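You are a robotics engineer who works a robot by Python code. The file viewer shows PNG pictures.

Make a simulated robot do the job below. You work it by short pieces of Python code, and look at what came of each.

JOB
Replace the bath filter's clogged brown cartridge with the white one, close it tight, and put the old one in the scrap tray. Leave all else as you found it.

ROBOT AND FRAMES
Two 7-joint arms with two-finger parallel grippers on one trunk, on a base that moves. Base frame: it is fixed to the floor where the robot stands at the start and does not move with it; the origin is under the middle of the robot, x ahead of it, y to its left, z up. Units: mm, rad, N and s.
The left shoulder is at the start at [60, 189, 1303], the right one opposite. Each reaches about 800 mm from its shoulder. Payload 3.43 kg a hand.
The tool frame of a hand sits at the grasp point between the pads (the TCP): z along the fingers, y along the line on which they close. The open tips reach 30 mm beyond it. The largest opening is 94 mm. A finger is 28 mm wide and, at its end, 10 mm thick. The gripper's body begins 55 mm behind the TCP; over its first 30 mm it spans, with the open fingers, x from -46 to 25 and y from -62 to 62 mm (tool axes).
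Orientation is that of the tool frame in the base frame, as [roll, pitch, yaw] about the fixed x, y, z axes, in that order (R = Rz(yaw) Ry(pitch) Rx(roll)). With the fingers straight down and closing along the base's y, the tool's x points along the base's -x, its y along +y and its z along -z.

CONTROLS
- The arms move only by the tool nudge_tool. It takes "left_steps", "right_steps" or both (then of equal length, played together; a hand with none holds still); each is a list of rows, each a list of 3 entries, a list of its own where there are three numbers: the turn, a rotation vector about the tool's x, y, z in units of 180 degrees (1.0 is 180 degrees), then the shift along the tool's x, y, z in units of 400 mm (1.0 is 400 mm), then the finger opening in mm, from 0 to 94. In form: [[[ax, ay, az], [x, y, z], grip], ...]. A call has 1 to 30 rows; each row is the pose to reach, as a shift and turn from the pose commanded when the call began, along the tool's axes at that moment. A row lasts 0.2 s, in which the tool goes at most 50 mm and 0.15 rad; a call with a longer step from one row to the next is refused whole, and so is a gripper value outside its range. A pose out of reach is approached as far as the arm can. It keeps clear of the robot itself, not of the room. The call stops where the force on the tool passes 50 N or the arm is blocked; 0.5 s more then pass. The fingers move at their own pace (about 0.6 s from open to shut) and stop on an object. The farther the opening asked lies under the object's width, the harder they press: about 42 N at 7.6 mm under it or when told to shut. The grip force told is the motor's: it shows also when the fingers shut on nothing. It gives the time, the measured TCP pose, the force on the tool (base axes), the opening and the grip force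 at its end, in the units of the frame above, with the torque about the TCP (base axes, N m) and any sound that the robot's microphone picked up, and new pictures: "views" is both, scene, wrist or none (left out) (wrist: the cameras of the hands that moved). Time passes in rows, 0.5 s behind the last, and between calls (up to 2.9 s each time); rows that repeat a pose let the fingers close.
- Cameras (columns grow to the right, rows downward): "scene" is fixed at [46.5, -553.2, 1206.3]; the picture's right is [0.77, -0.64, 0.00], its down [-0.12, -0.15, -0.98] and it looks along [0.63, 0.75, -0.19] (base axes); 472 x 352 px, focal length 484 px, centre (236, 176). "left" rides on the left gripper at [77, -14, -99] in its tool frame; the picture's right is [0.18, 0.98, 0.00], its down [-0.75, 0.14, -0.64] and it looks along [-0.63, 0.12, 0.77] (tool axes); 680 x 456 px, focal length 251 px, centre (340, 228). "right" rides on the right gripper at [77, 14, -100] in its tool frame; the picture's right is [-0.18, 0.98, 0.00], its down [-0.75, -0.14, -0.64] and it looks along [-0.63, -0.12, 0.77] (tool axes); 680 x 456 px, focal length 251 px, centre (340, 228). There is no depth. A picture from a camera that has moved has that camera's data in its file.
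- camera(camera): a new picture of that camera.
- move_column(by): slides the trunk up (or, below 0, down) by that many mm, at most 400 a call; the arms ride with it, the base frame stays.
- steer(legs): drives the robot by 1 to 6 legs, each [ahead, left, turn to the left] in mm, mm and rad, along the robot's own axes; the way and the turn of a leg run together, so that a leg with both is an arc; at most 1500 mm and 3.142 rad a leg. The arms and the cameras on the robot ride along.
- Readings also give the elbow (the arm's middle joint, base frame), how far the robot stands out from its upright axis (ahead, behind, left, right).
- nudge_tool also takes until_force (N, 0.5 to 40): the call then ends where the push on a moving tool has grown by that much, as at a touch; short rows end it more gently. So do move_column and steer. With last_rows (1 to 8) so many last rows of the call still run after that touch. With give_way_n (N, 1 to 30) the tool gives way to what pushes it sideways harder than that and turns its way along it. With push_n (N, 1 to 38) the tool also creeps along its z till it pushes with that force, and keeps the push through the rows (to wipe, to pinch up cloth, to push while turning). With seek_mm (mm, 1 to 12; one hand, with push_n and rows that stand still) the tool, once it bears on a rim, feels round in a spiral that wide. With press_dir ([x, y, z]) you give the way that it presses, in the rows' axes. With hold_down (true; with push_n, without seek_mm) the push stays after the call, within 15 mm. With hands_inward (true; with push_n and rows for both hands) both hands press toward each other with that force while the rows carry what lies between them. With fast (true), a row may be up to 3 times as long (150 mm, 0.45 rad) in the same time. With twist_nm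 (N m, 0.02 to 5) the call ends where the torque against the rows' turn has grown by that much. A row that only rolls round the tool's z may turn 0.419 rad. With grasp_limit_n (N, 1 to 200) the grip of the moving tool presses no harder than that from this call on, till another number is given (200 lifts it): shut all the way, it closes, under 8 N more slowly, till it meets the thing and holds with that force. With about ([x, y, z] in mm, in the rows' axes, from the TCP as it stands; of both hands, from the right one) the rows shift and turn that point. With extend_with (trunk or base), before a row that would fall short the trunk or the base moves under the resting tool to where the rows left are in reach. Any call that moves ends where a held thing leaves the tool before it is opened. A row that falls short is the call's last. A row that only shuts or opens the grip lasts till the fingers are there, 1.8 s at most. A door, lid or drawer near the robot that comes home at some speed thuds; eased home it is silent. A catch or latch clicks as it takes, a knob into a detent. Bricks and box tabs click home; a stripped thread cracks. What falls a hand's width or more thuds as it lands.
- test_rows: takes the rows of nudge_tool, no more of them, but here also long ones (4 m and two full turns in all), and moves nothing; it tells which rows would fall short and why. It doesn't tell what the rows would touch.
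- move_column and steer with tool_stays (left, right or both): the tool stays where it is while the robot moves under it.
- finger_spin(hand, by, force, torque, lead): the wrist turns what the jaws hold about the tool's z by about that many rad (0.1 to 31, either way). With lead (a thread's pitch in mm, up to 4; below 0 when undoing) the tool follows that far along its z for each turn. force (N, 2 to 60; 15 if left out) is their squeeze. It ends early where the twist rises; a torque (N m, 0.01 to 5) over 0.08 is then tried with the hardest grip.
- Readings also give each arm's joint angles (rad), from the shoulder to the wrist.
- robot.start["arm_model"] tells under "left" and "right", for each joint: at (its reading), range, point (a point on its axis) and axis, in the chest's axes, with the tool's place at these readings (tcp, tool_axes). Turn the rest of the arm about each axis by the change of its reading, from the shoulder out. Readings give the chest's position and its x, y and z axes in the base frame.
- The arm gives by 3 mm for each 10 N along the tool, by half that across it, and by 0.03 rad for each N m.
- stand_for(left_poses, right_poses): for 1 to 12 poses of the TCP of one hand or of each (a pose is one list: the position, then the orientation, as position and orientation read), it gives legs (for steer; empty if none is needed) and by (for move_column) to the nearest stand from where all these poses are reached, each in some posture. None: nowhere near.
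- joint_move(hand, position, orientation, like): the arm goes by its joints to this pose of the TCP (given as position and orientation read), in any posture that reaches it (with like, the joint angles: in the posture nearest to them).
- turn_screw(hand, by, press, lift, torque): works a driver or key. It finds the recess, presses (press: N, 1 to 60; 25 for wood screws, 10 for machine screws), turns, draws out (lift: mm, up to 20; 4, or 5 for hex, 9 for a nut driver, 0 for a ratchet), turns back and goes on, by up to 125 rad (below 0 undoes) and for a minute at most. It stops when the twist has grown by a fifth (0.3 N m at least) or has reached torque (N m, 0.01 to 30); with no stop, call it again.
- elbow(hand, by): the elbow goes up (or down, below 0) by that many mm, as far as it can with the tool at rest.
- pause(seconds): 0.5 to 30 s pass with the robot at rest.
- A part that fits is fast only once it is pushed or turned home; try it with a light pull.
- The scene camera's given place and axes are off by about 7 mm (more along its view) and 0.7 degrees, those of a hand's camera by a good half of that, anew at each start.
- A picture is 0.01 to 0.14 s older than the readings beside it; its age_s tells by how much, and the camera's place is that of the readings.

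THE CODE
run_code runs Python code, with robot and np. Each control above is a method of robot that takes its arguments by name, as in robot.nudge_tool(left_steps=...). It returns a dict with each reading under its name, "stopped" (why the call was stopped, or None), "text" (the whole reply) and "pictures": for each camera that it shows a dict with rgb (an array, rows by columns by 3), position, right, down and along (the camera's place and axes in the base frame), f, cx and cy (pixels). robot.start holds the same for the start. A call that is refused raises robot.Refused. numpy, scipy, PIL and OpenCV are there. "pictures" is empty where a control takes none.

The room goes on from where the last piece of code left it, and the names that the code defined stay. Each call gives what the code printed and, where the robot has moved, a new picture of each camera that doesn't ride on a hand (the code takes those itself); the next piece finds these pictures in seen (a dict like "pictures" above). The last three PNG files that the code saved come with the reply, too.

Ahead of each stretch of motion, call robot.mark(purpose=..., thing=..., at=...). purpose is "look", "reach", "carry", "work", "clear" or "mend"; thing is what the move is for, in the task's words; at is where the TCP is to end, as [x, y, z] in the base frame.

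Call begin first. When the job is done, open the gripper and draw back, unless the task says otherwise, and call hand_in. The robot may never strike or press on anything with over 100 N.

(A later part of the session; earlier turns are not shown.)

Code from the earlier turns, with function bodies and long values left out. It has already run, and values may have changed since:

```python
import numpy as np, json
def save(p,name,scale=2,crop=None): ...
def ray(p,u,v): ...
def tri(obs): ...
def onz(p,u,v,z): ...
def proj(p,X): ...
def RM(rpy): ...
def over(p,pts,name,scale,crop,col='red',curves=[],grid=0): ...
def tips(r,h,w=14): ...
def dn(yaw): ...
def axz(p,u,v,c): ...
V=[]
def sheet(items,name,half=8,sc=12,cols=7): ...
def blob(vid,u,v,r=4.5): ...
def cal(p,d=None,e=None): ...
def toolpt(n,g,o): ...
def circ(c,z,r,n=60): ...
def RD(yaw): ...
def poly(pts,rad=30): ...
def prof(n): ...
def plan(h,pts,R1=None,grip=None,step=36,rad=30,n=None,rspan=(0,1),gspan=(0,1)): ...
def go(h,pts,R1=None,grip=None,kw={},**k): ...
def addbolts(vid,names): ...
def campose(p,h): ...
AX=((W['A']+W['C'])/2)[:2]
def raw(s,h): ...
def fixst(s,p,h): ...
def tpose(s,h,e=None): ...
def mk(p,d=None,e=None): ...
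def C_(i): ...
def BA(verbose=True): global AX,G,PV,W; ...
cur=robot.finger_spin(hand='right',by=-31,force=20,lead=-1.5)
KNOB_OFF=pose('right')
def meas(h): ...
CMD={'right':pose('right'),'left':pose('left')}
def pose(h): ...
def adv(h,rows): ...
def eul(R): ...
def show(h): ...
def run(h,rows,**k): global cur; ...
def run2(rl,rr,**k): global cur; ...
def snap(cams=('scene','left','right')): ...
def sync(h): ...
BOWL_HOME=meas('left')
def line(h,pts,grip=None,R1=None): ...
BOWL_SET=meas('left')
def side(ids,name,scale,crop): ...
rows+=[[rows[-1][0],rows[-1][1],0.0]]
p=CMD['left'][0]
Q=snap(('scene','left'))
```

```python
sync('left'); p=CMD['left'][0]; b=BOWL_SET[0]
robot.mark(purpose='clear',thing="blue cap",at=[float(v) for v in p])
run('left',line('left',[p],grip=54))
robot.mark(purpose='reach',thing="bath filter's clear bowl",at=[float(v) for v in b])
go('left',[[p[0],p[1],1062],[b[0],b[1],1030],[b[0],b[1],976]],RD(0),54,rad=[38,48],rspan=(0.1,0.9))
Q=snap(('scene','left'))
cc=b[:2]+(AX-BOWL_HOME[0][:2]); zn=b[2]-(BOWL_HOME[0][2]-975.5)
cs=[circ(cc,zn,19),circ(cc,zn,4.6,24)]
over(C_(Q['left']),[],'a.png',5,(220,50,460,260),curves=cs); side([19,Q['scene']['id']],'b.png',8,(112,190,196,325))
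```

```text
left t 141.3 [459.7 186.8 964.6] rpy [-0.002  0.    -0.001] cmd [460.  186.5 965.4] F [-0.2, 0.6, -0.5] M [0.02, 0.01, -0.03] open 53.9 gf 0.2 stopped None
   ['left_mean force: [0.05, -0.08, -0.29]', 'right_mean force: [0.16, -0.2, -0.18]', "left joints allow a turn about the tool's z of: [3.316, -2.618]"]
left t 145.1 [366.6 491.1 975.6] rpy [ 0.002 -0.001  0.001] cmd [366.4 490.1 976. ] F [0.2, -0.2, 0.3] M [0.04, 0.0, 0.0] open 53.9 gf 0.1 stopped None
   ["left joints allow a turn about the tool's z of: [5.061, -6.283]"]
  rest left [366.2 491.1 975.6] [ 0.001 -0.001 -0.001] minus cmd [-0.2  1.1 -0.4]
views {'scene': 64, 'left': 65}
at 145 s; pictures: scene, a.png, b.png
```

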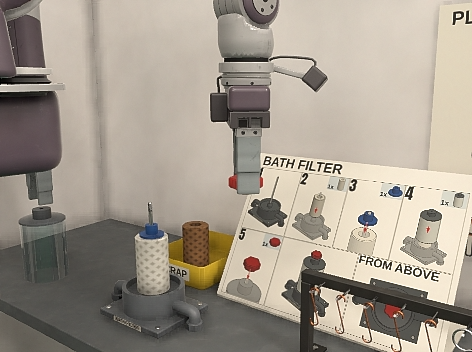

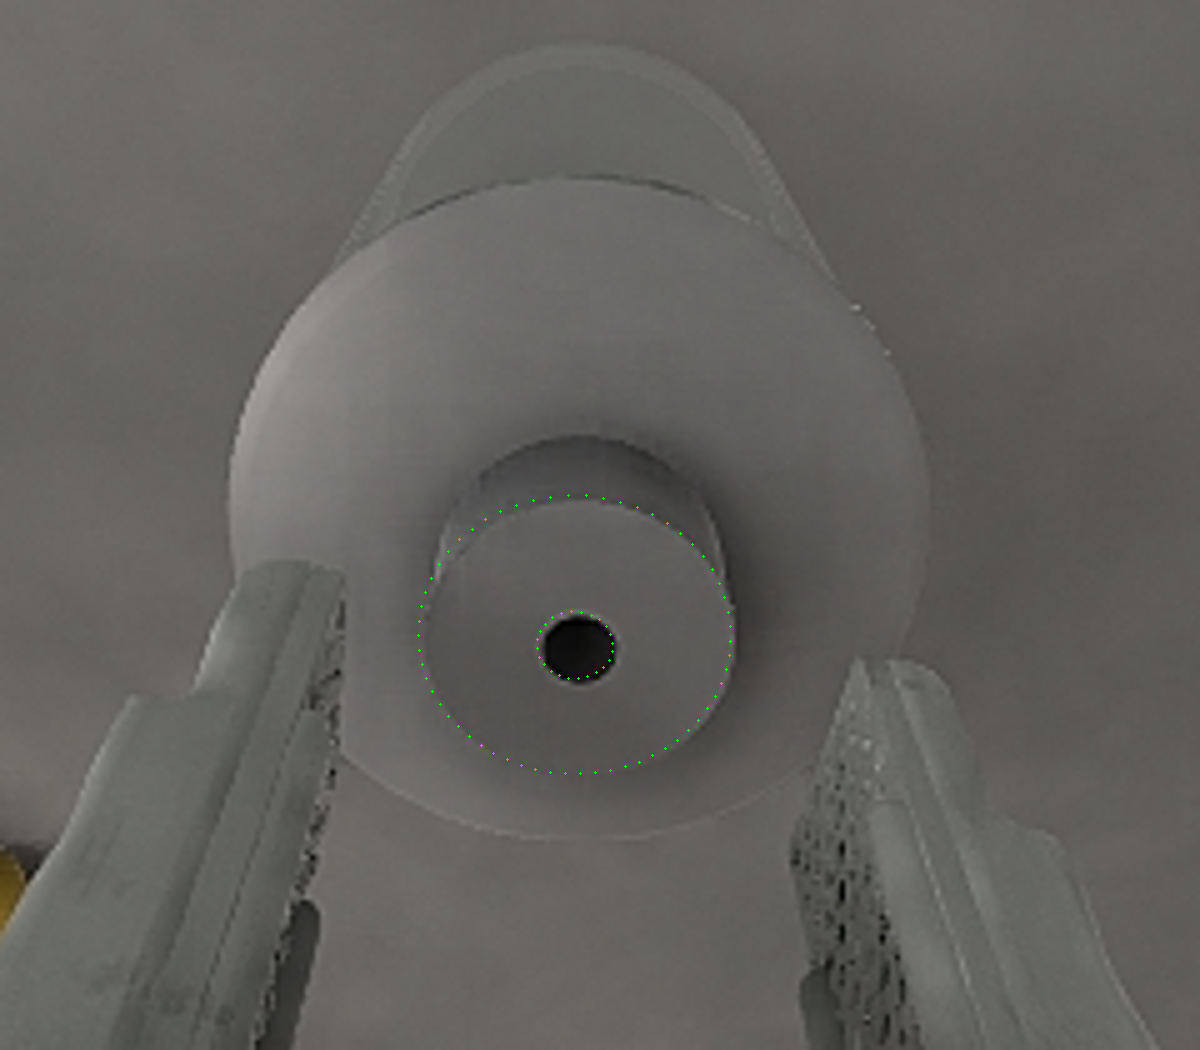

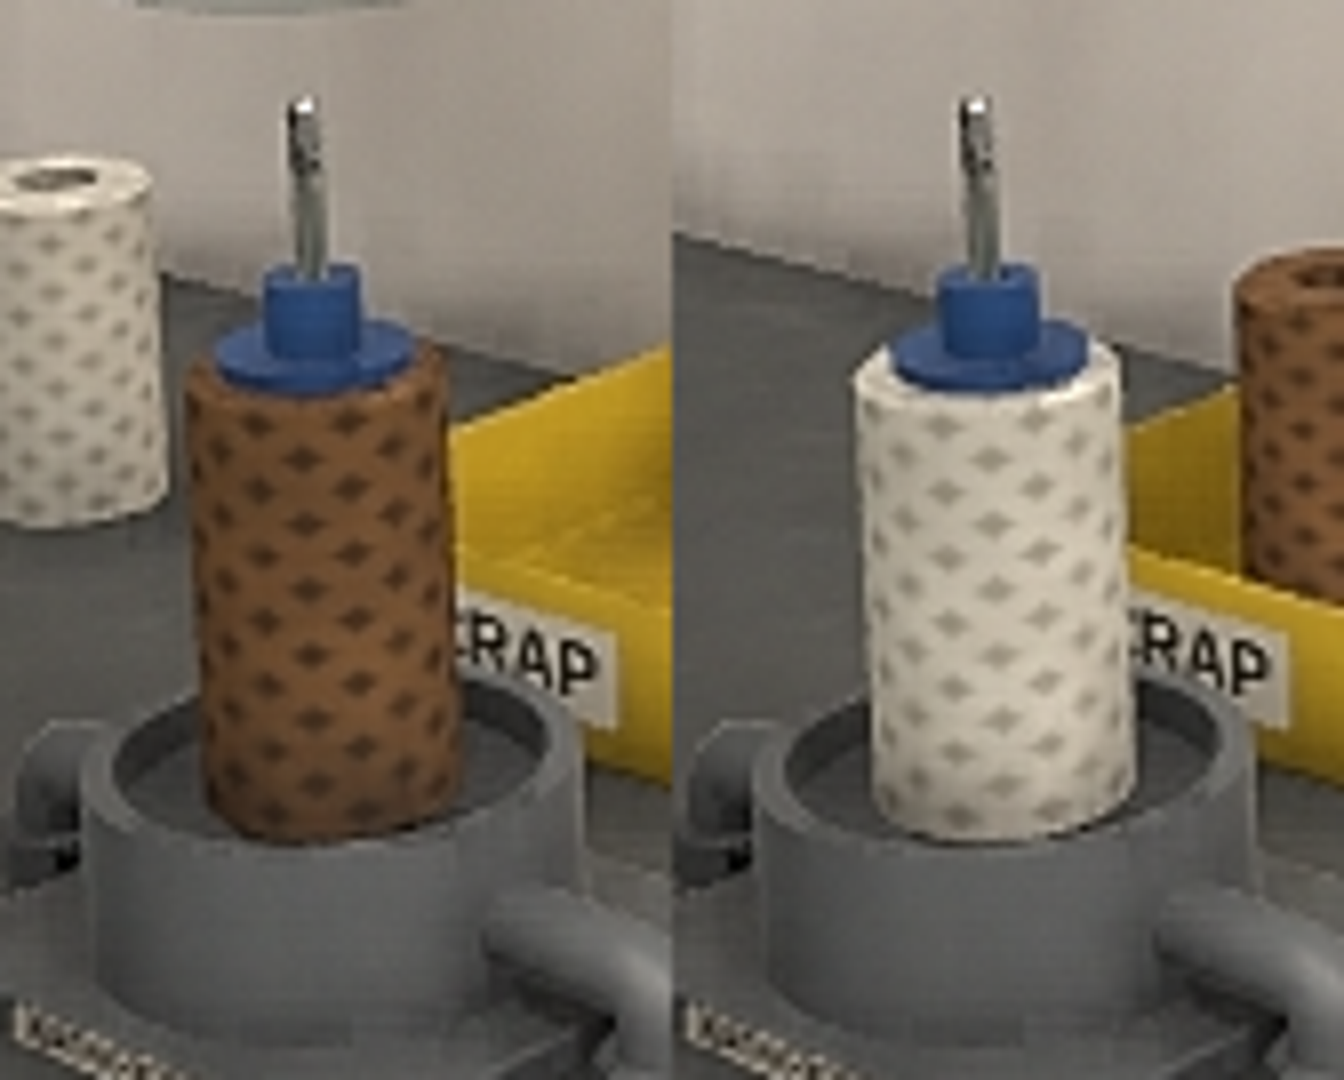

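```python
sync('left')
rows=line('left',[[366.6,490.7,z] for z in (966,951,942.6)]); rows+=[[rows[-1][0],rows[-1][1],0.0]]
run('left',rows,grasp_limit_n=40)
Q=snap(('left',)); g_id=Q['left']['id']
def hole(i,u=337,v=214):
    g=V[i]['rgb'].astype(float).mean(2); yy,xx=np.mgrid[0:456,0:680]+0.5; dd=np.hypot(xx-u,yy-v); bg=np.median(g[(dd>15)&(dd<20)]); lo=g[dd<15].min()
    w=(g<(bg+lo)/2)*(dd<16); return (w*xx).sum()/w.sum(),(w*yy).sum()/w.sum(),w.sum()
print(hole(23),hole(g_id))
assert 35<cur['left_opening']<39 and abs(hole(23)[1]-hole(g_id)[1])<6
sync('left'); p=CMD['left'][0]
robot.mark(purpose='carry',thing="bath filter's clear bowl",at=[459,187,987])
rows=plan('left',[[p[0],p[1],1110],[410,345,1192],[459,187,1192],[459,187,1032]],rad=[70,60,24])
t=robot.test_rows(left_steps=rows)['text']; print(len(rows),t); assert 'every row' in t
run('left',rows)
Q=snap()
side([18,Q['left']['id']],'a.png',3.5,(240,20,440,260)); z=meas('left')[0][2]
cs=[circ(AX,z-162,45.5),circ(AX,z-32,47)]
over(C_(Q['scene']),[],'b.png',8,(100,165,210,325),curves=cs); over(C_(Q['right']),[],'c.png',7,(140,150,300,310),curves=cs)
```

```text
left t 147.0 [366.9 490.1 942.7] rpy [-0.001  0.001  0.001] cmd [366.6 490.7 942.6] F [0.6, 0.0, -1.3] M [-0.06, -0.07, 0.02] open 36.2 gf 42.1 stopped None
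   ["left joints allow a turn about the tool's z of: [5.061, -6.283]"]
  rest left [367.3 490.  943.4] [-0.001  0.001 -0.001] minus cmd [ 0.7 -0.7  0.8]
views {'left': 66}
(np.float64(336.9975369458128), np.float64(213.95320197044336), np.int64(203)) (np.float64(337.1532663316583), np.float64(211.5854271356784), np.int64(199))
21 every row is in reach
left t 152.4 [ 458.9  185.  1032.6] rpy [0.004 0.001 0.001] cmd [ 459.  187. 1032.] F [0.2, 0.5, -2.1] M [0.0, 0.0, -0.01] open 36.2 gf 41.7 stopped None
   ["left joints allow a turn about the tool's z of: [3.316, -2.618]"]
  rest left [ 458.6  184.6 1032.5] [ 0.002  0.001 -0.001] minus cmd [-0.4 -2.4  0.5]
  rest right [ 460.7  -69.5 1085. ] [-0.006 -0.004  2.528] minus cmd [ 0.7  0.5 -0. ]
views {'scene': 67, 'left': 68, 'right': 69}
at 152 s; pictures: scene, a.png, b.png, c.png
```

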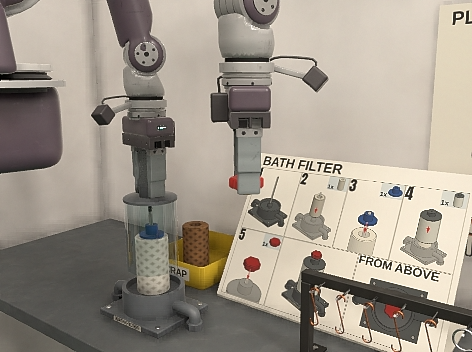

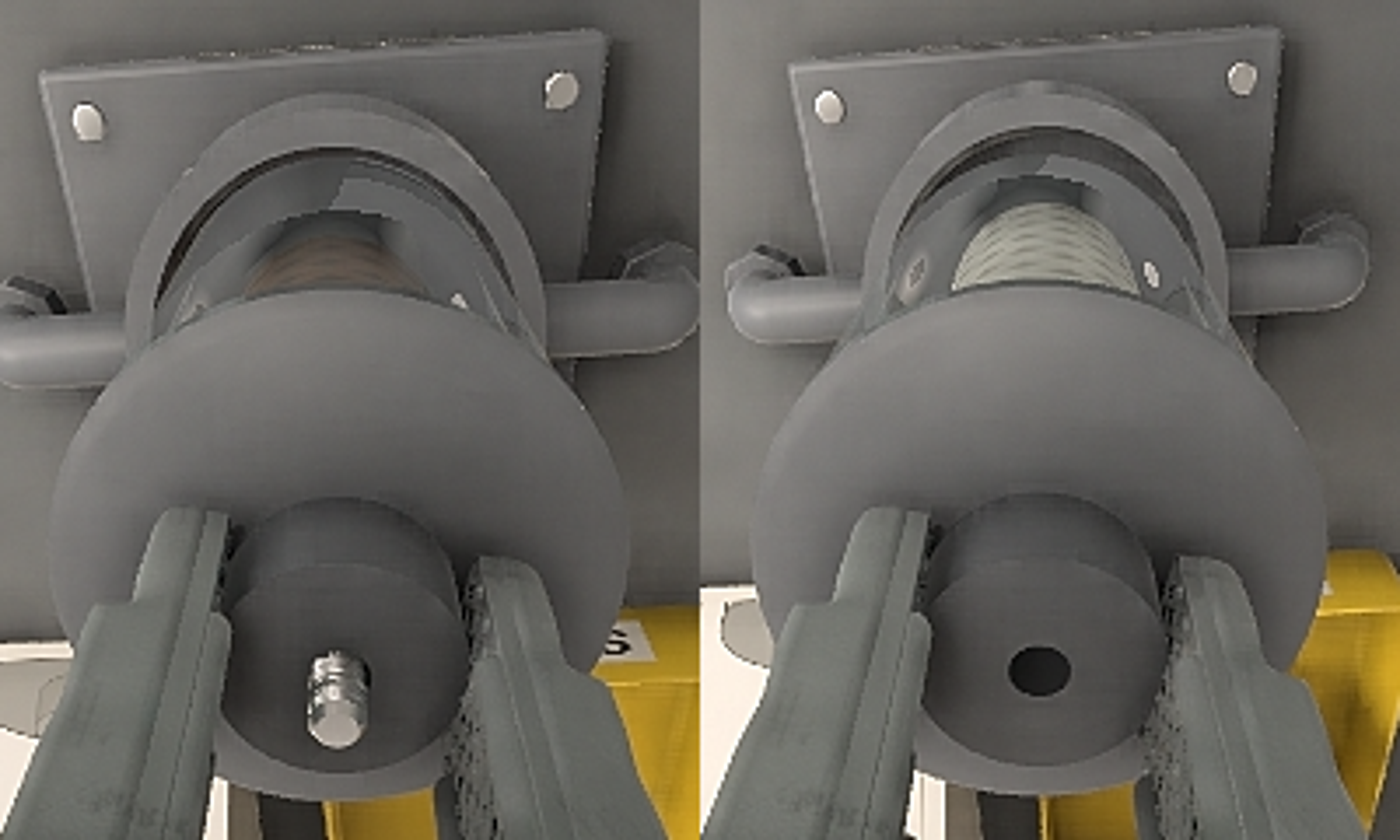

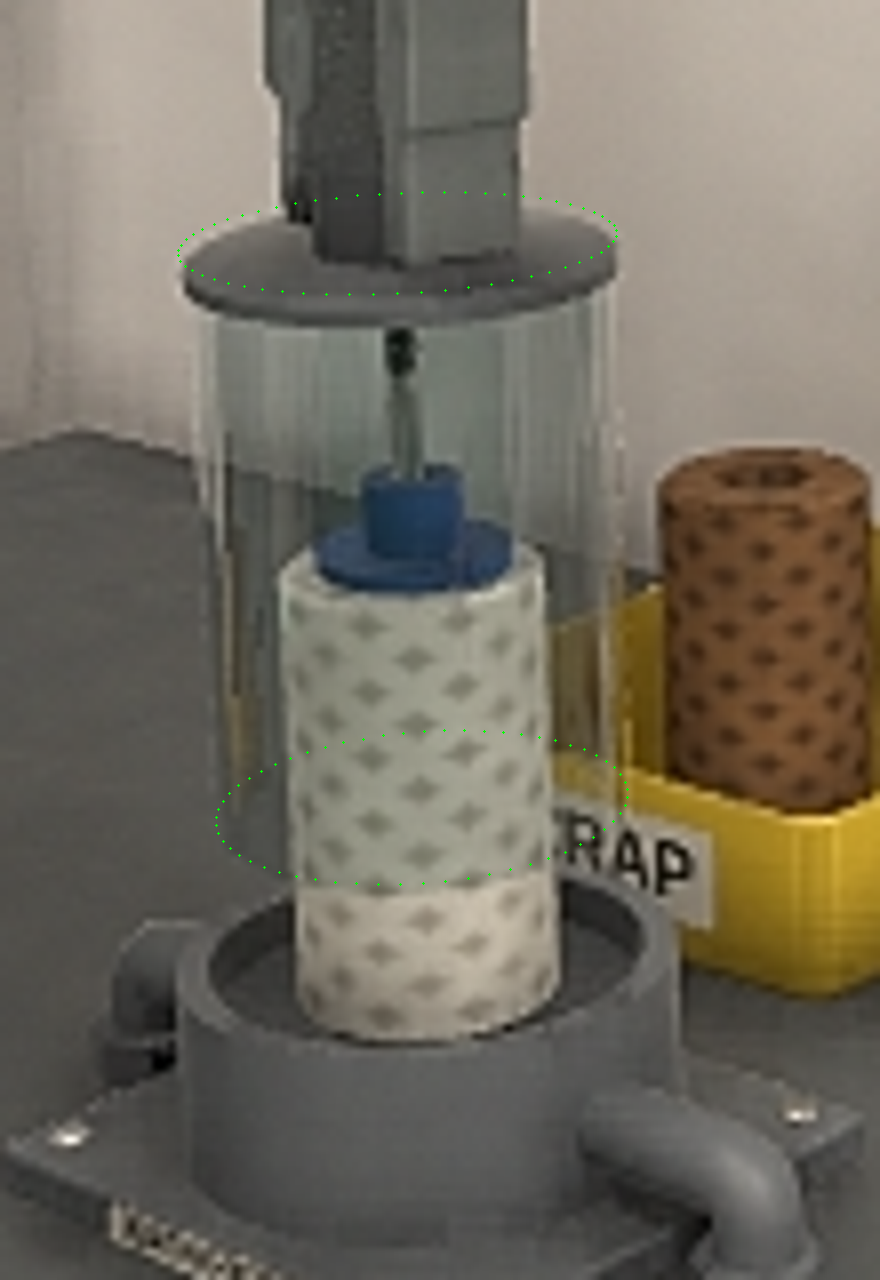

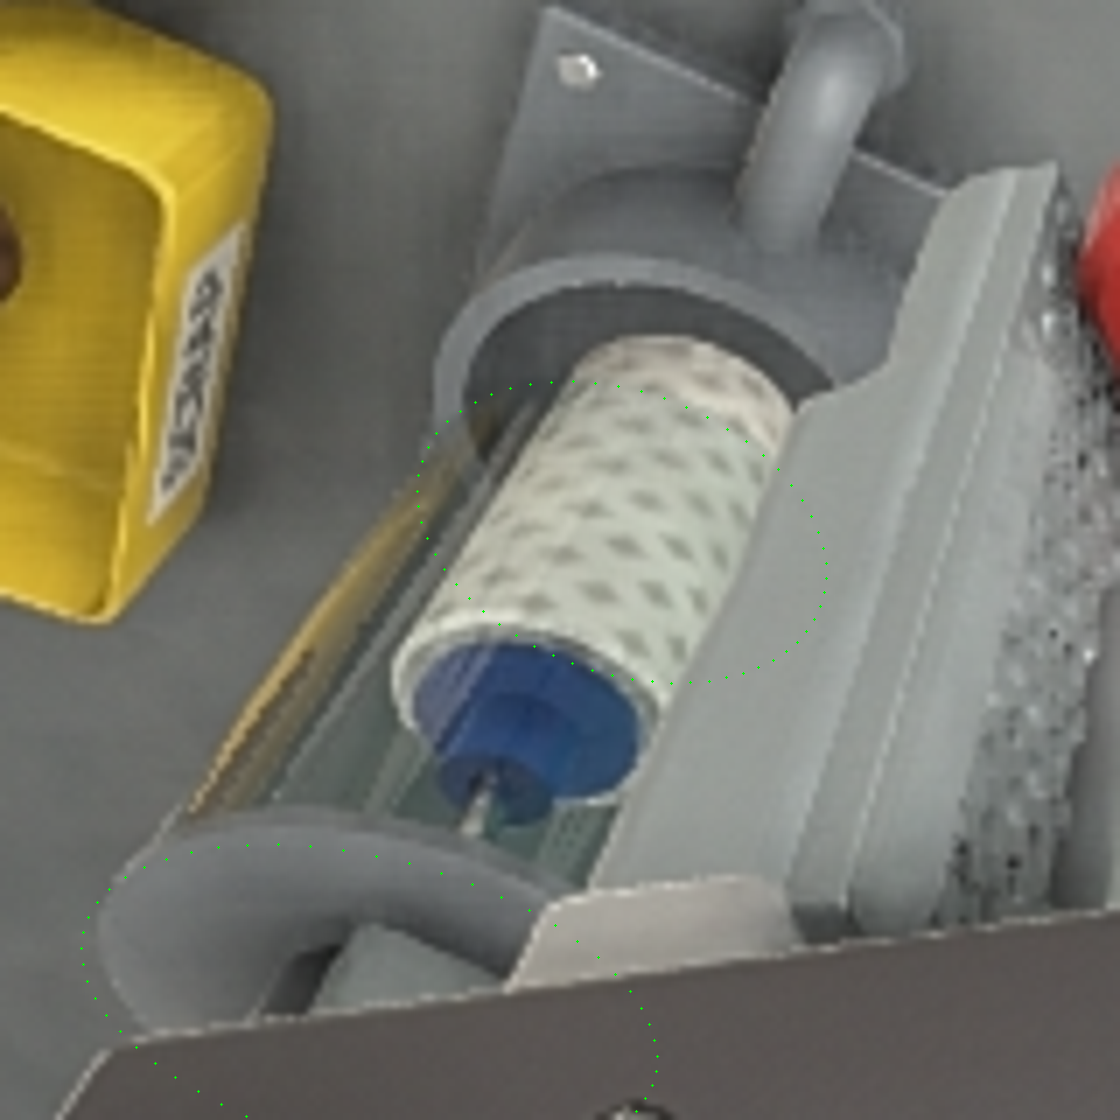

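```python
sync('left'); p=CMD['left'][0]
run('left',line('left',[[459.6,186.8,z] for z in (1031,1028,1025,1022,1019,1015,1010,1005,1000,996,993,990.5,988.5,987,985.5,984,982.5)]),until_force=6)
Q=snap(('scene','left'))
side([18,Q['left']['id']],'a.png',3.5,(240,20,440,260)); side([17,Q['scene']['id']],'b.png',8,(112,190,196,325))
```

```text
left t 154.5 [ 459.1  189.3 1012. ] rpy [-0.001  0.001  0.001] cmd [ 459.1  189.3 1012. ] F [-0.2, -2.6, -2.3] M [-0.06, 0.02, -0.02] open 36.2 gf 42.0 stopped stopped in row 8 (left hand): the force on the tool changed by as much as was asked; the commanded pose now lies on the row's line, as far along as the tool got
   ["left joints allow a turn about the tool's z of: [3.316, -2.618]", "stopped in row 8 (left hand): the force on the tool changed by as much as was asked; the commanded pose now lies on the row's line, as far along as the tool got"]
  rest left [ 459.1  188.1 1012.8] [-0.001  0.    -0.001] minus cmd [ 0.  -1.2  0.8]
views {'scene': 70, 'left': 71}
at 154 s; pictures: scene, a.png, b.png
```

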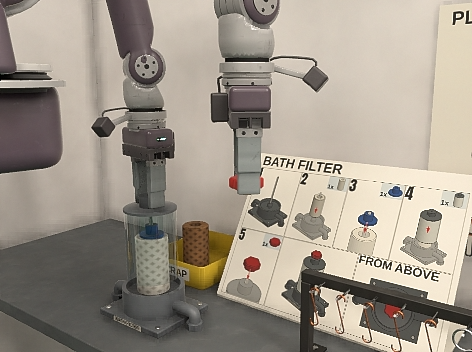

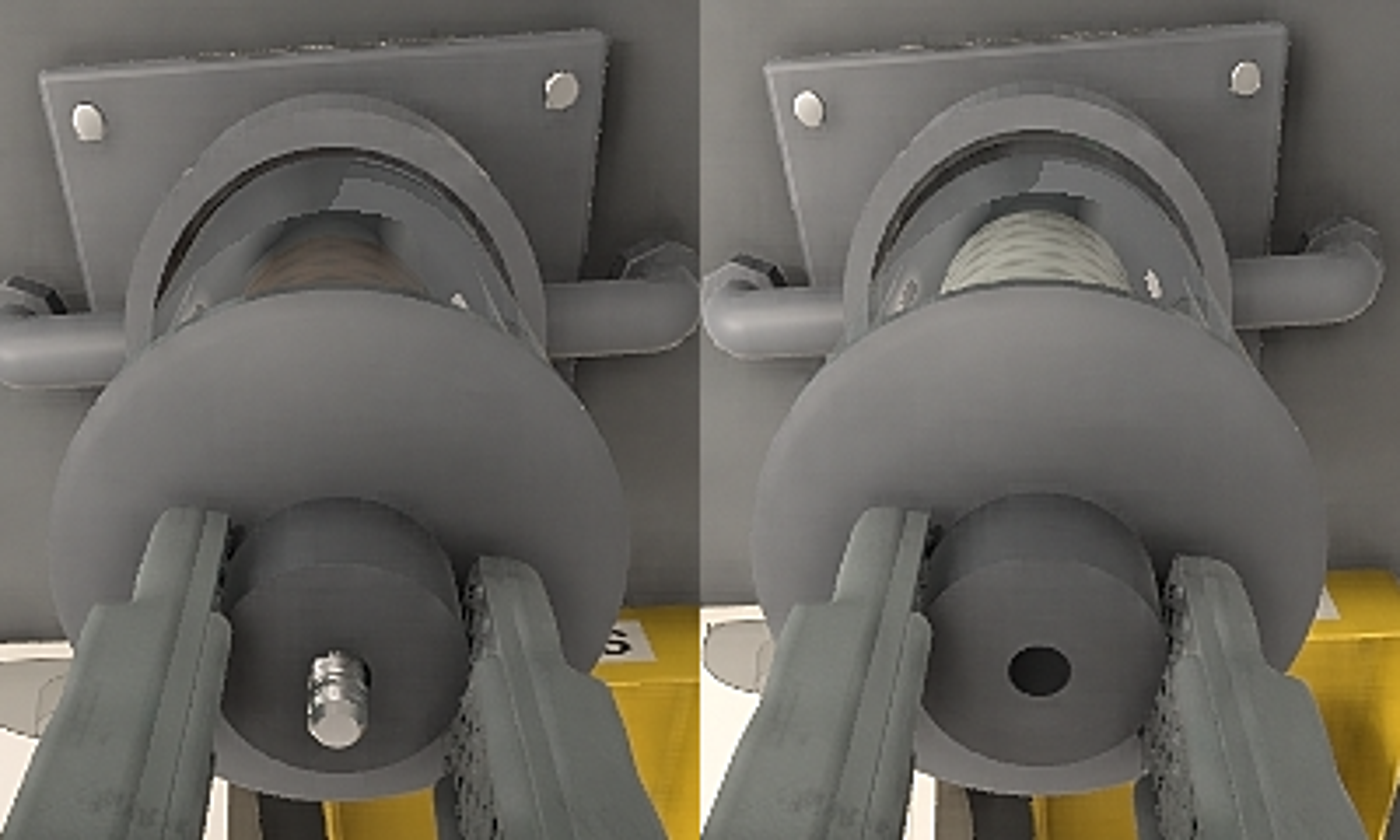

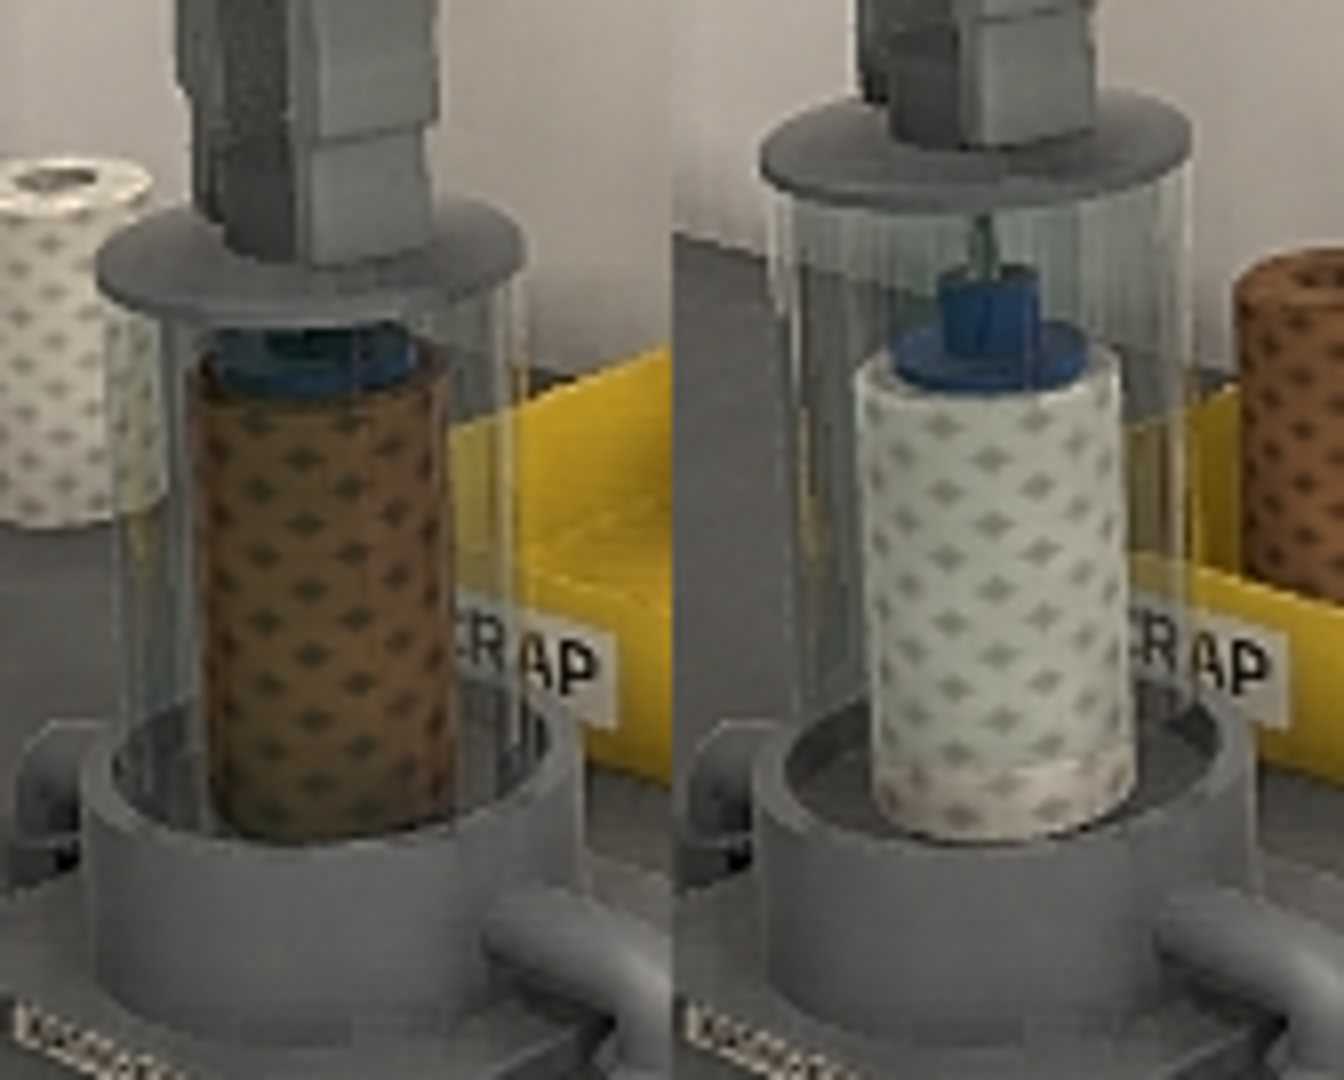

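```python
sync('left'); p=CMD['left'][0]
run('left',line('left',[[p[0]+0.2,p[1]-1.0,z] for z in (1012,1009.5,1006,1002,998,994.5,992,990,988.5,987,985.5,984,982.5)]),until_force=7)
Q=snap(('scene','left'))
side([18,Q['left']['id']],'a.png',3.5,(240,20,440,260)); side([17,Q['scene']['id']],'b.png',8,(112,190,196,325))
```

```text
left t 157.4 [460.6 186.9 987.9] rpy [ 0.002 -0.001  0.001] cmd [460.6 186.9 987.9] F [-0.1, 0.7, -2.5] M [-0.02, 0.04, 0.01] open 36.2 gf 41.7 stopped stopped in row 12 (left hand): the force on the tool changed by as much as was asked; the commanded pose now lies on the row's line, as far along as the tool got
   ["left joints allow a turn about the tool's z of: [3.316, -2.618]", "stopped in row 12 (left hand): the force on the tool changed by as much as was asked; the commanded pose now lies on the row's line, as far along as the tool got"]
  rest left [460.  187.  988.3] [ 0.    -0.002 -0.001] minus cmd [-0.6  0.1  0.4]
views {'scene': 72, 'left': 73}
at 157 s; pictures: scene, a.png, b.png
```

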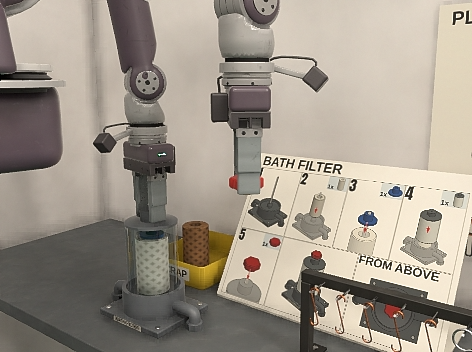

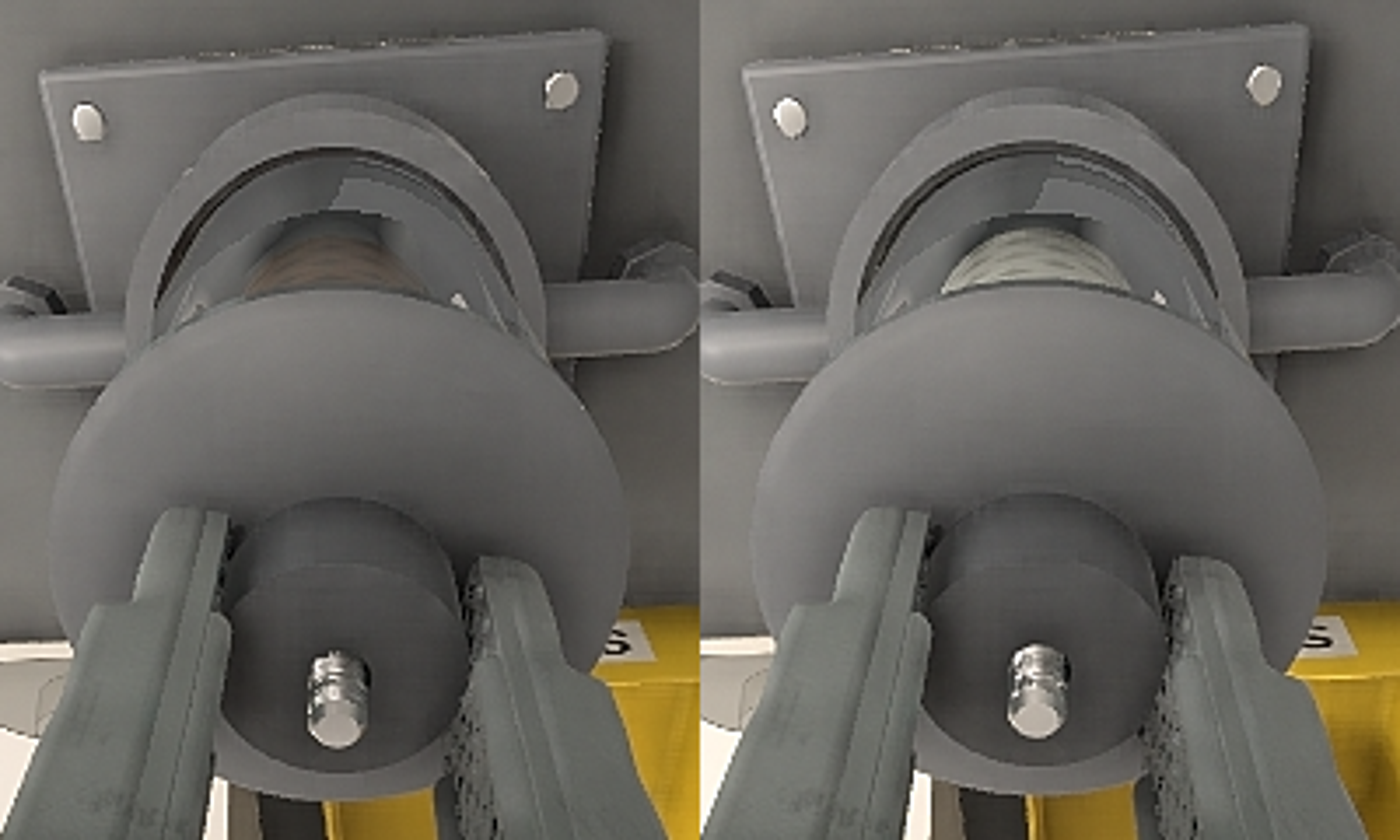

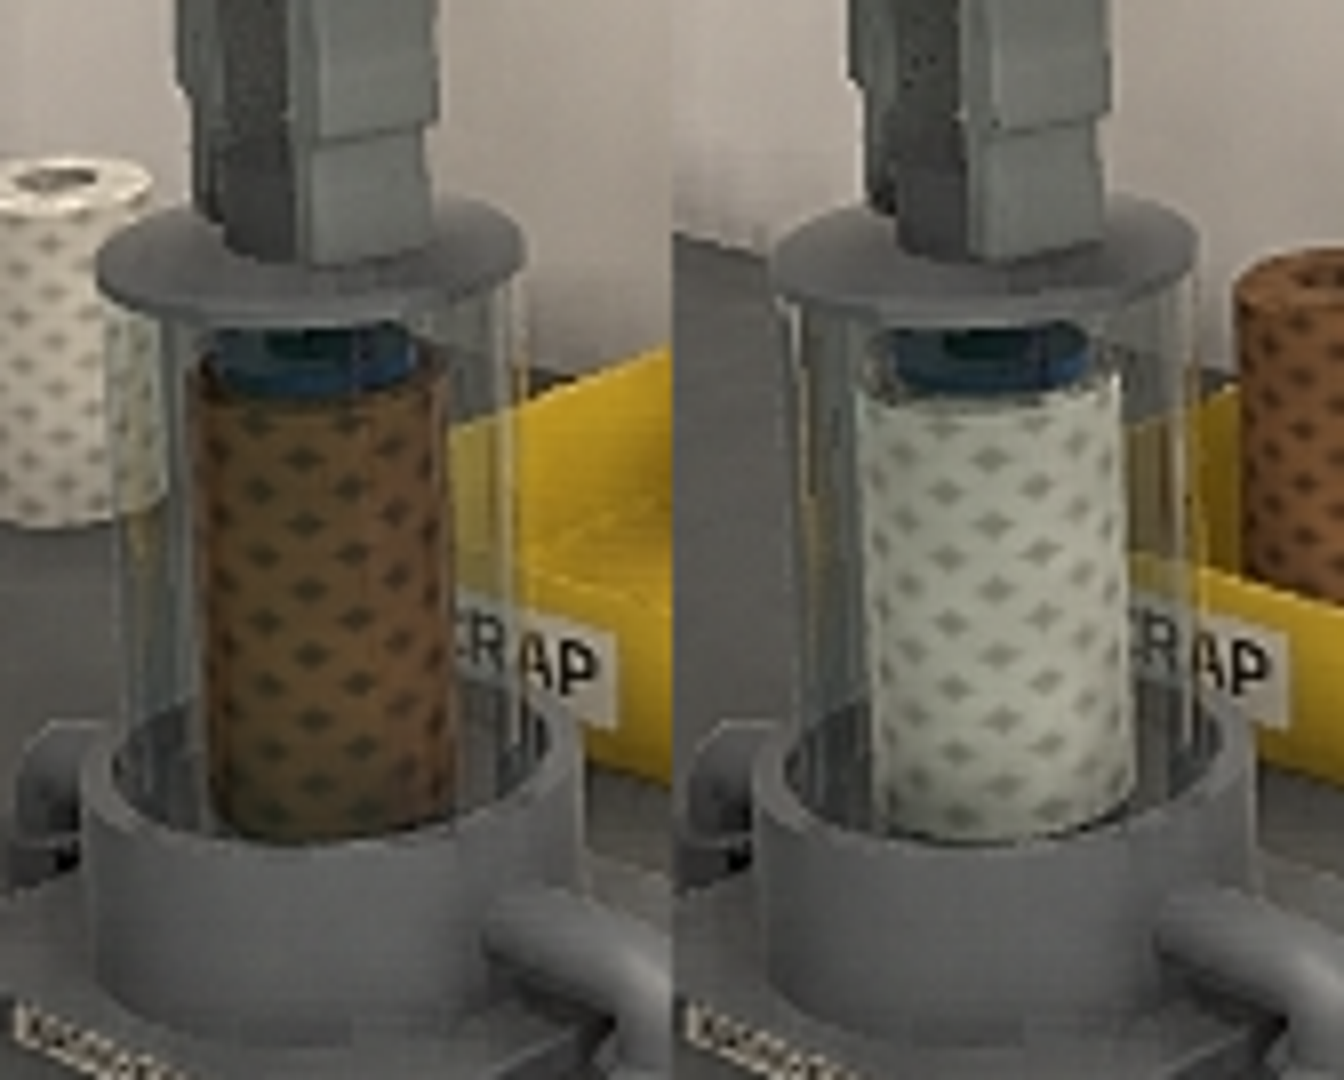

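```python
snap(('right',)); sync('left'); p=CMD['left'][0]
robot.mark(purpose='clear',thing="bath filter's clear bowl",at=[400,460,1110])
run('left',line('left',[p],grip=56))
snap(('right',)); sync('right'); k=KNOB_OFF[0]
rl=plan('left',[[p[0],p[1],1070],[400,460,1110]],None,56,n=13,rad=38)
rr=plan('right',[[k[0],k[1],1085],[k[0],k[1],1032]],KNOB_OFF[1],0,n=12,rad=38,rspan=(0.05,0.92))
rr=[[[0,0,0],[0,0,0],0.0]]*3+rr; rl=rl+[rl[-1]]*2
pl,Rl=pose('left');pr,Rr_=pose('right')
print([int(np.linalg.norm((pl+Rl@np.array(a[1])*400-pr-Rr_@np.array(b[1])*400)[:2])) for a,b in zip(rl,rr)])
t=robot.test_rows(left_steps=rl,right_steps=rr)['text']; print(t); assert 'every row' in t
robot.mark(purpose='carry',thing="bath filter's red knob",at=[458.6,187.4,1016])
run2(rl,rr)
Q=snap()
side([13,Q['right']['id']],'a.png',3,(220,0,450,260)); side([12,Q['scene']['id'],14],'b.png',9,(122,165,180,240)); save(Q['left'],'c.png',5,(0,20,240,220))
```

```text
rest right [ 460.6  -69.6 1085. ] [-0.006 -0.004  2.528] minus cmd [ 0.6  0.4 -0. ]
views {'right': 74}
left t 158.1 [458.  189.3 989.4] rpy [0.002 0.001 0.001] cmd [460.  187.  988.3] F [0.1, 0.3, 0.8] M [0.0, 0.01, 0.0] open 56.3 gf 0.1 stopped None
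   ['left_mean force: [0.0, -0.44, -0.35]', 'right_mean force: [-0.24, -0.28, -0.54]', "left joints allow a turn about the tool's z of: [3.316, -2.618]"]
  rest right [ 460.6  -69.5 1085. ] [-0.006 -0.004  2.528] minus cmd [0.6 0.5 0. ]
views {'right': 75}
[256, 256, 258, 273, 286, 288, 290, 292, 294, 296, 299, 289, 279, 278, 278]
every row is in reach
left t 162.3 [ 398.6  459.2 1111.4] rpy [-0.001  0.001  0.001] cmd [ 400.  460. 1110.] F [-0.3, 0.1, -0.4] M [-0.01, 0.0, -0.02] open 56.3 gf 0.1 stopped None
   ["left joints allow a turn about the tool's z of: [2.443, -3.491]", "right joints allow a turn about the tool's z of: [5.585, -0.349]"]
right t 162.3 [ 457.3  185.5 1031.7] rpy [ 0.009 -0.004 -2.951] cmd [ 458.6  187.4 1032. ] F [0.4, 0.5, -1.1] M [0.02, -0.03, -0.02] open 43.0 gf 40.6 stopped None
   ["left joints allow a turn about the tool's z of: [2.443, -3.491]", "right joints allow a turn about the tool's z of: [5.585, -0.349]"]
  rest left [ 399.4  458.5 1111.6] [-0.001  0.001 -0.001] minus cmd [-0.6 -1.5  1.6]
  rest right [ 457.4  185.3 1031.7] [ 0.008 -0.006 -2.952] minus cmd [-1.1 -2.1 -0.3]
views {'scene': 76, 'left': 77, 'right': 78}
at 162 s; pictures: scene, a.png, b.png, c.png
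```

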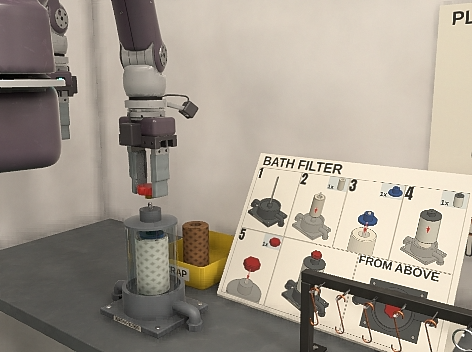

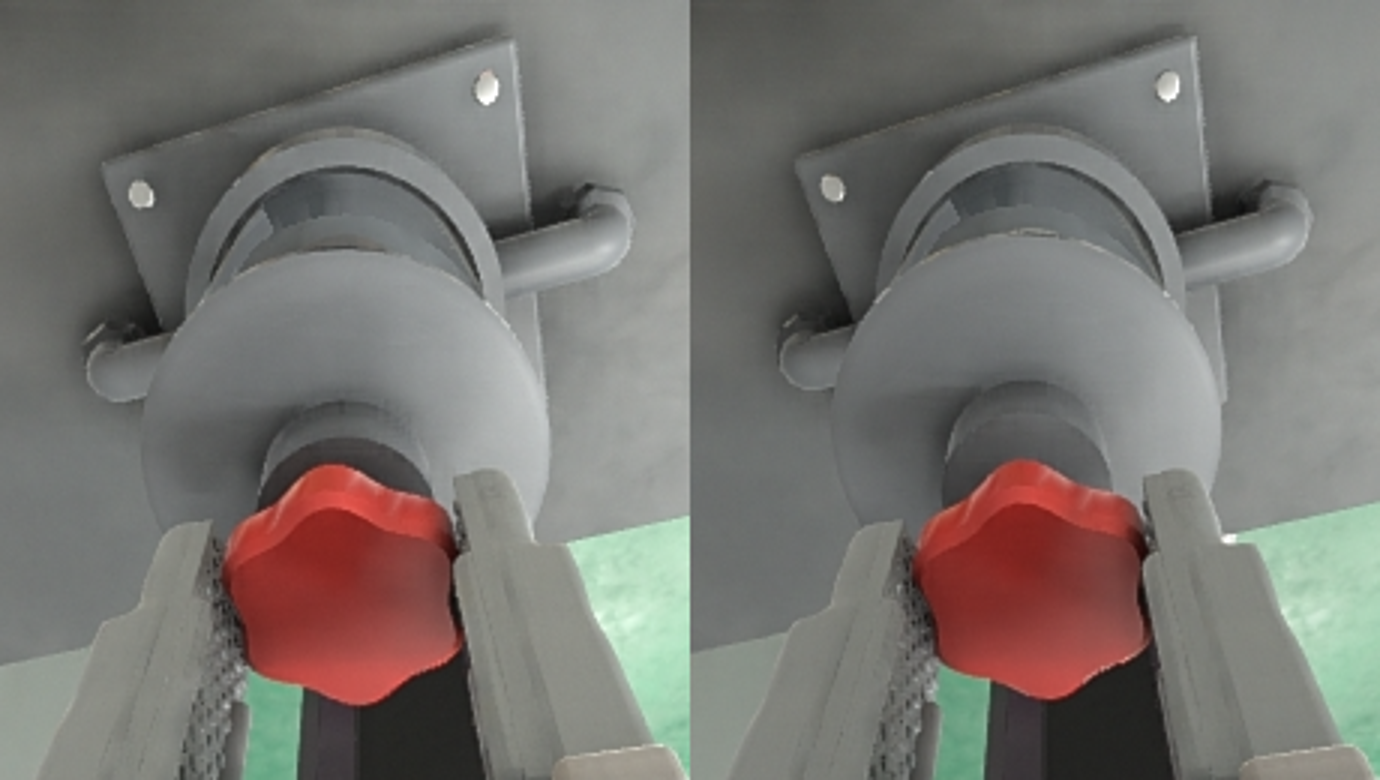

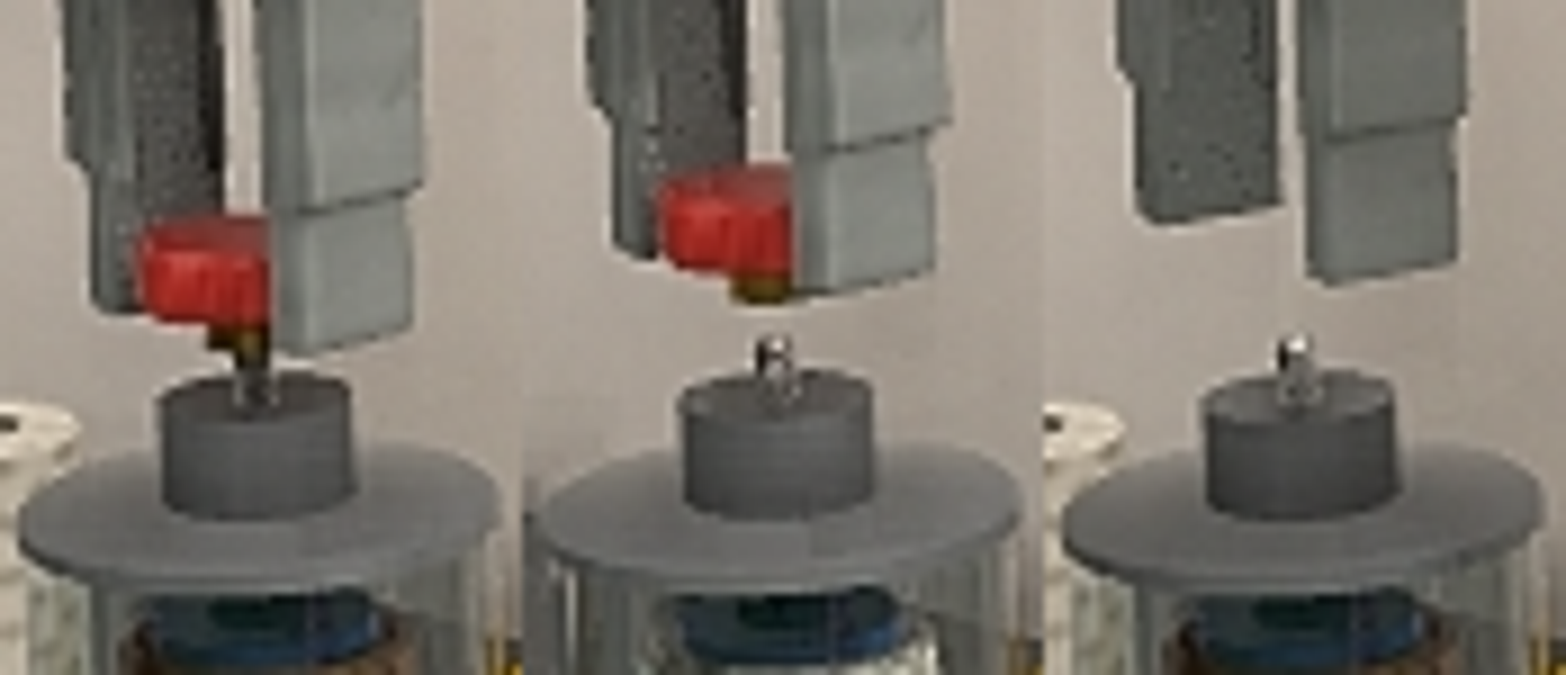

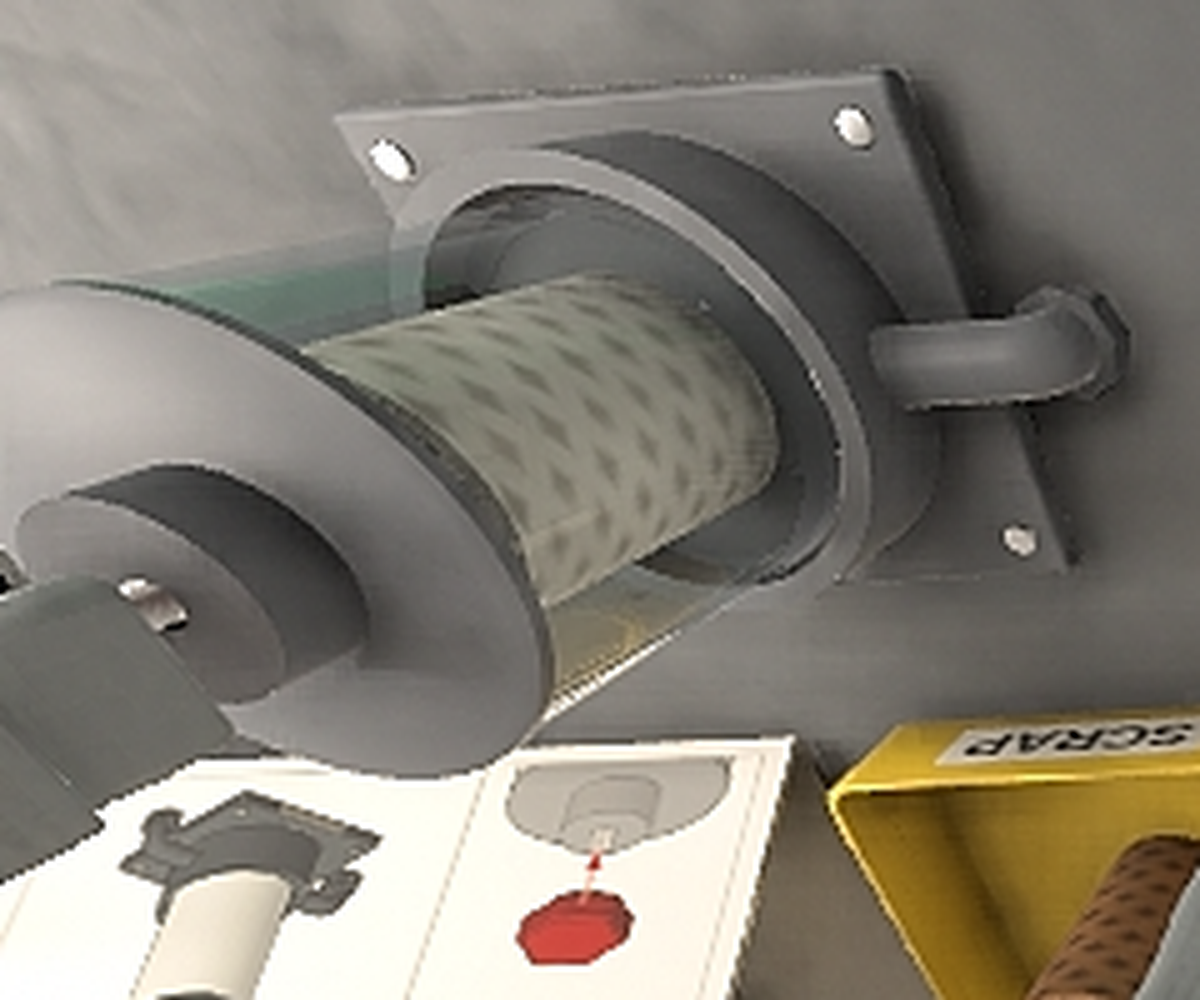

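```python
sync('right'); p=CMD['right'][0]
run('right',line('right',[[p[0]+0.8,p[1]+1.6,z] for z in (1030,1027.5,1025,1022.5,1020.5,1018.5,1017,1015.5,1014,1012.5)]),until_force=4)
Q=snap(('scene','right'))
side([13,Q['right']['id']],'a.png',3,(220,0,450,260)); side([12,Q['scene']['id'],9],'b.png',9,(122,165,180,240))
```

```text
right t 164.7 [ 458.6  187.8 1016.6] rpy [ 0.007 -0.004 -2.951] cmd [ 458.6  187.8 1016.6] F [-1.0, -1.0, -0.9] M [0.06, 0.04, 0.0] open 43.0 gf 40.8 stopped stopped in row 9 (right hand): the force on the tool changed by as much as was asked; the commanded pose now lies on the row's line, as far along as the tool got
   ["right joints allow a turn about the tool's z of: [5.585, -0.349]", "stopped in row 9 (right hand): the force on the tool changed by as much as was asked; the commanded pose now lies on the row's line, as far along as the tool got"]
  rest right [ 458.8  187.1 1016.5] [ 0.006 -0.005 -2.951] minus cmd [ 0.2 -0.7 -0.1]
views {'scene': 79, 'right': 80}
at 165 s; pictures: scene, a.png, b.png
```

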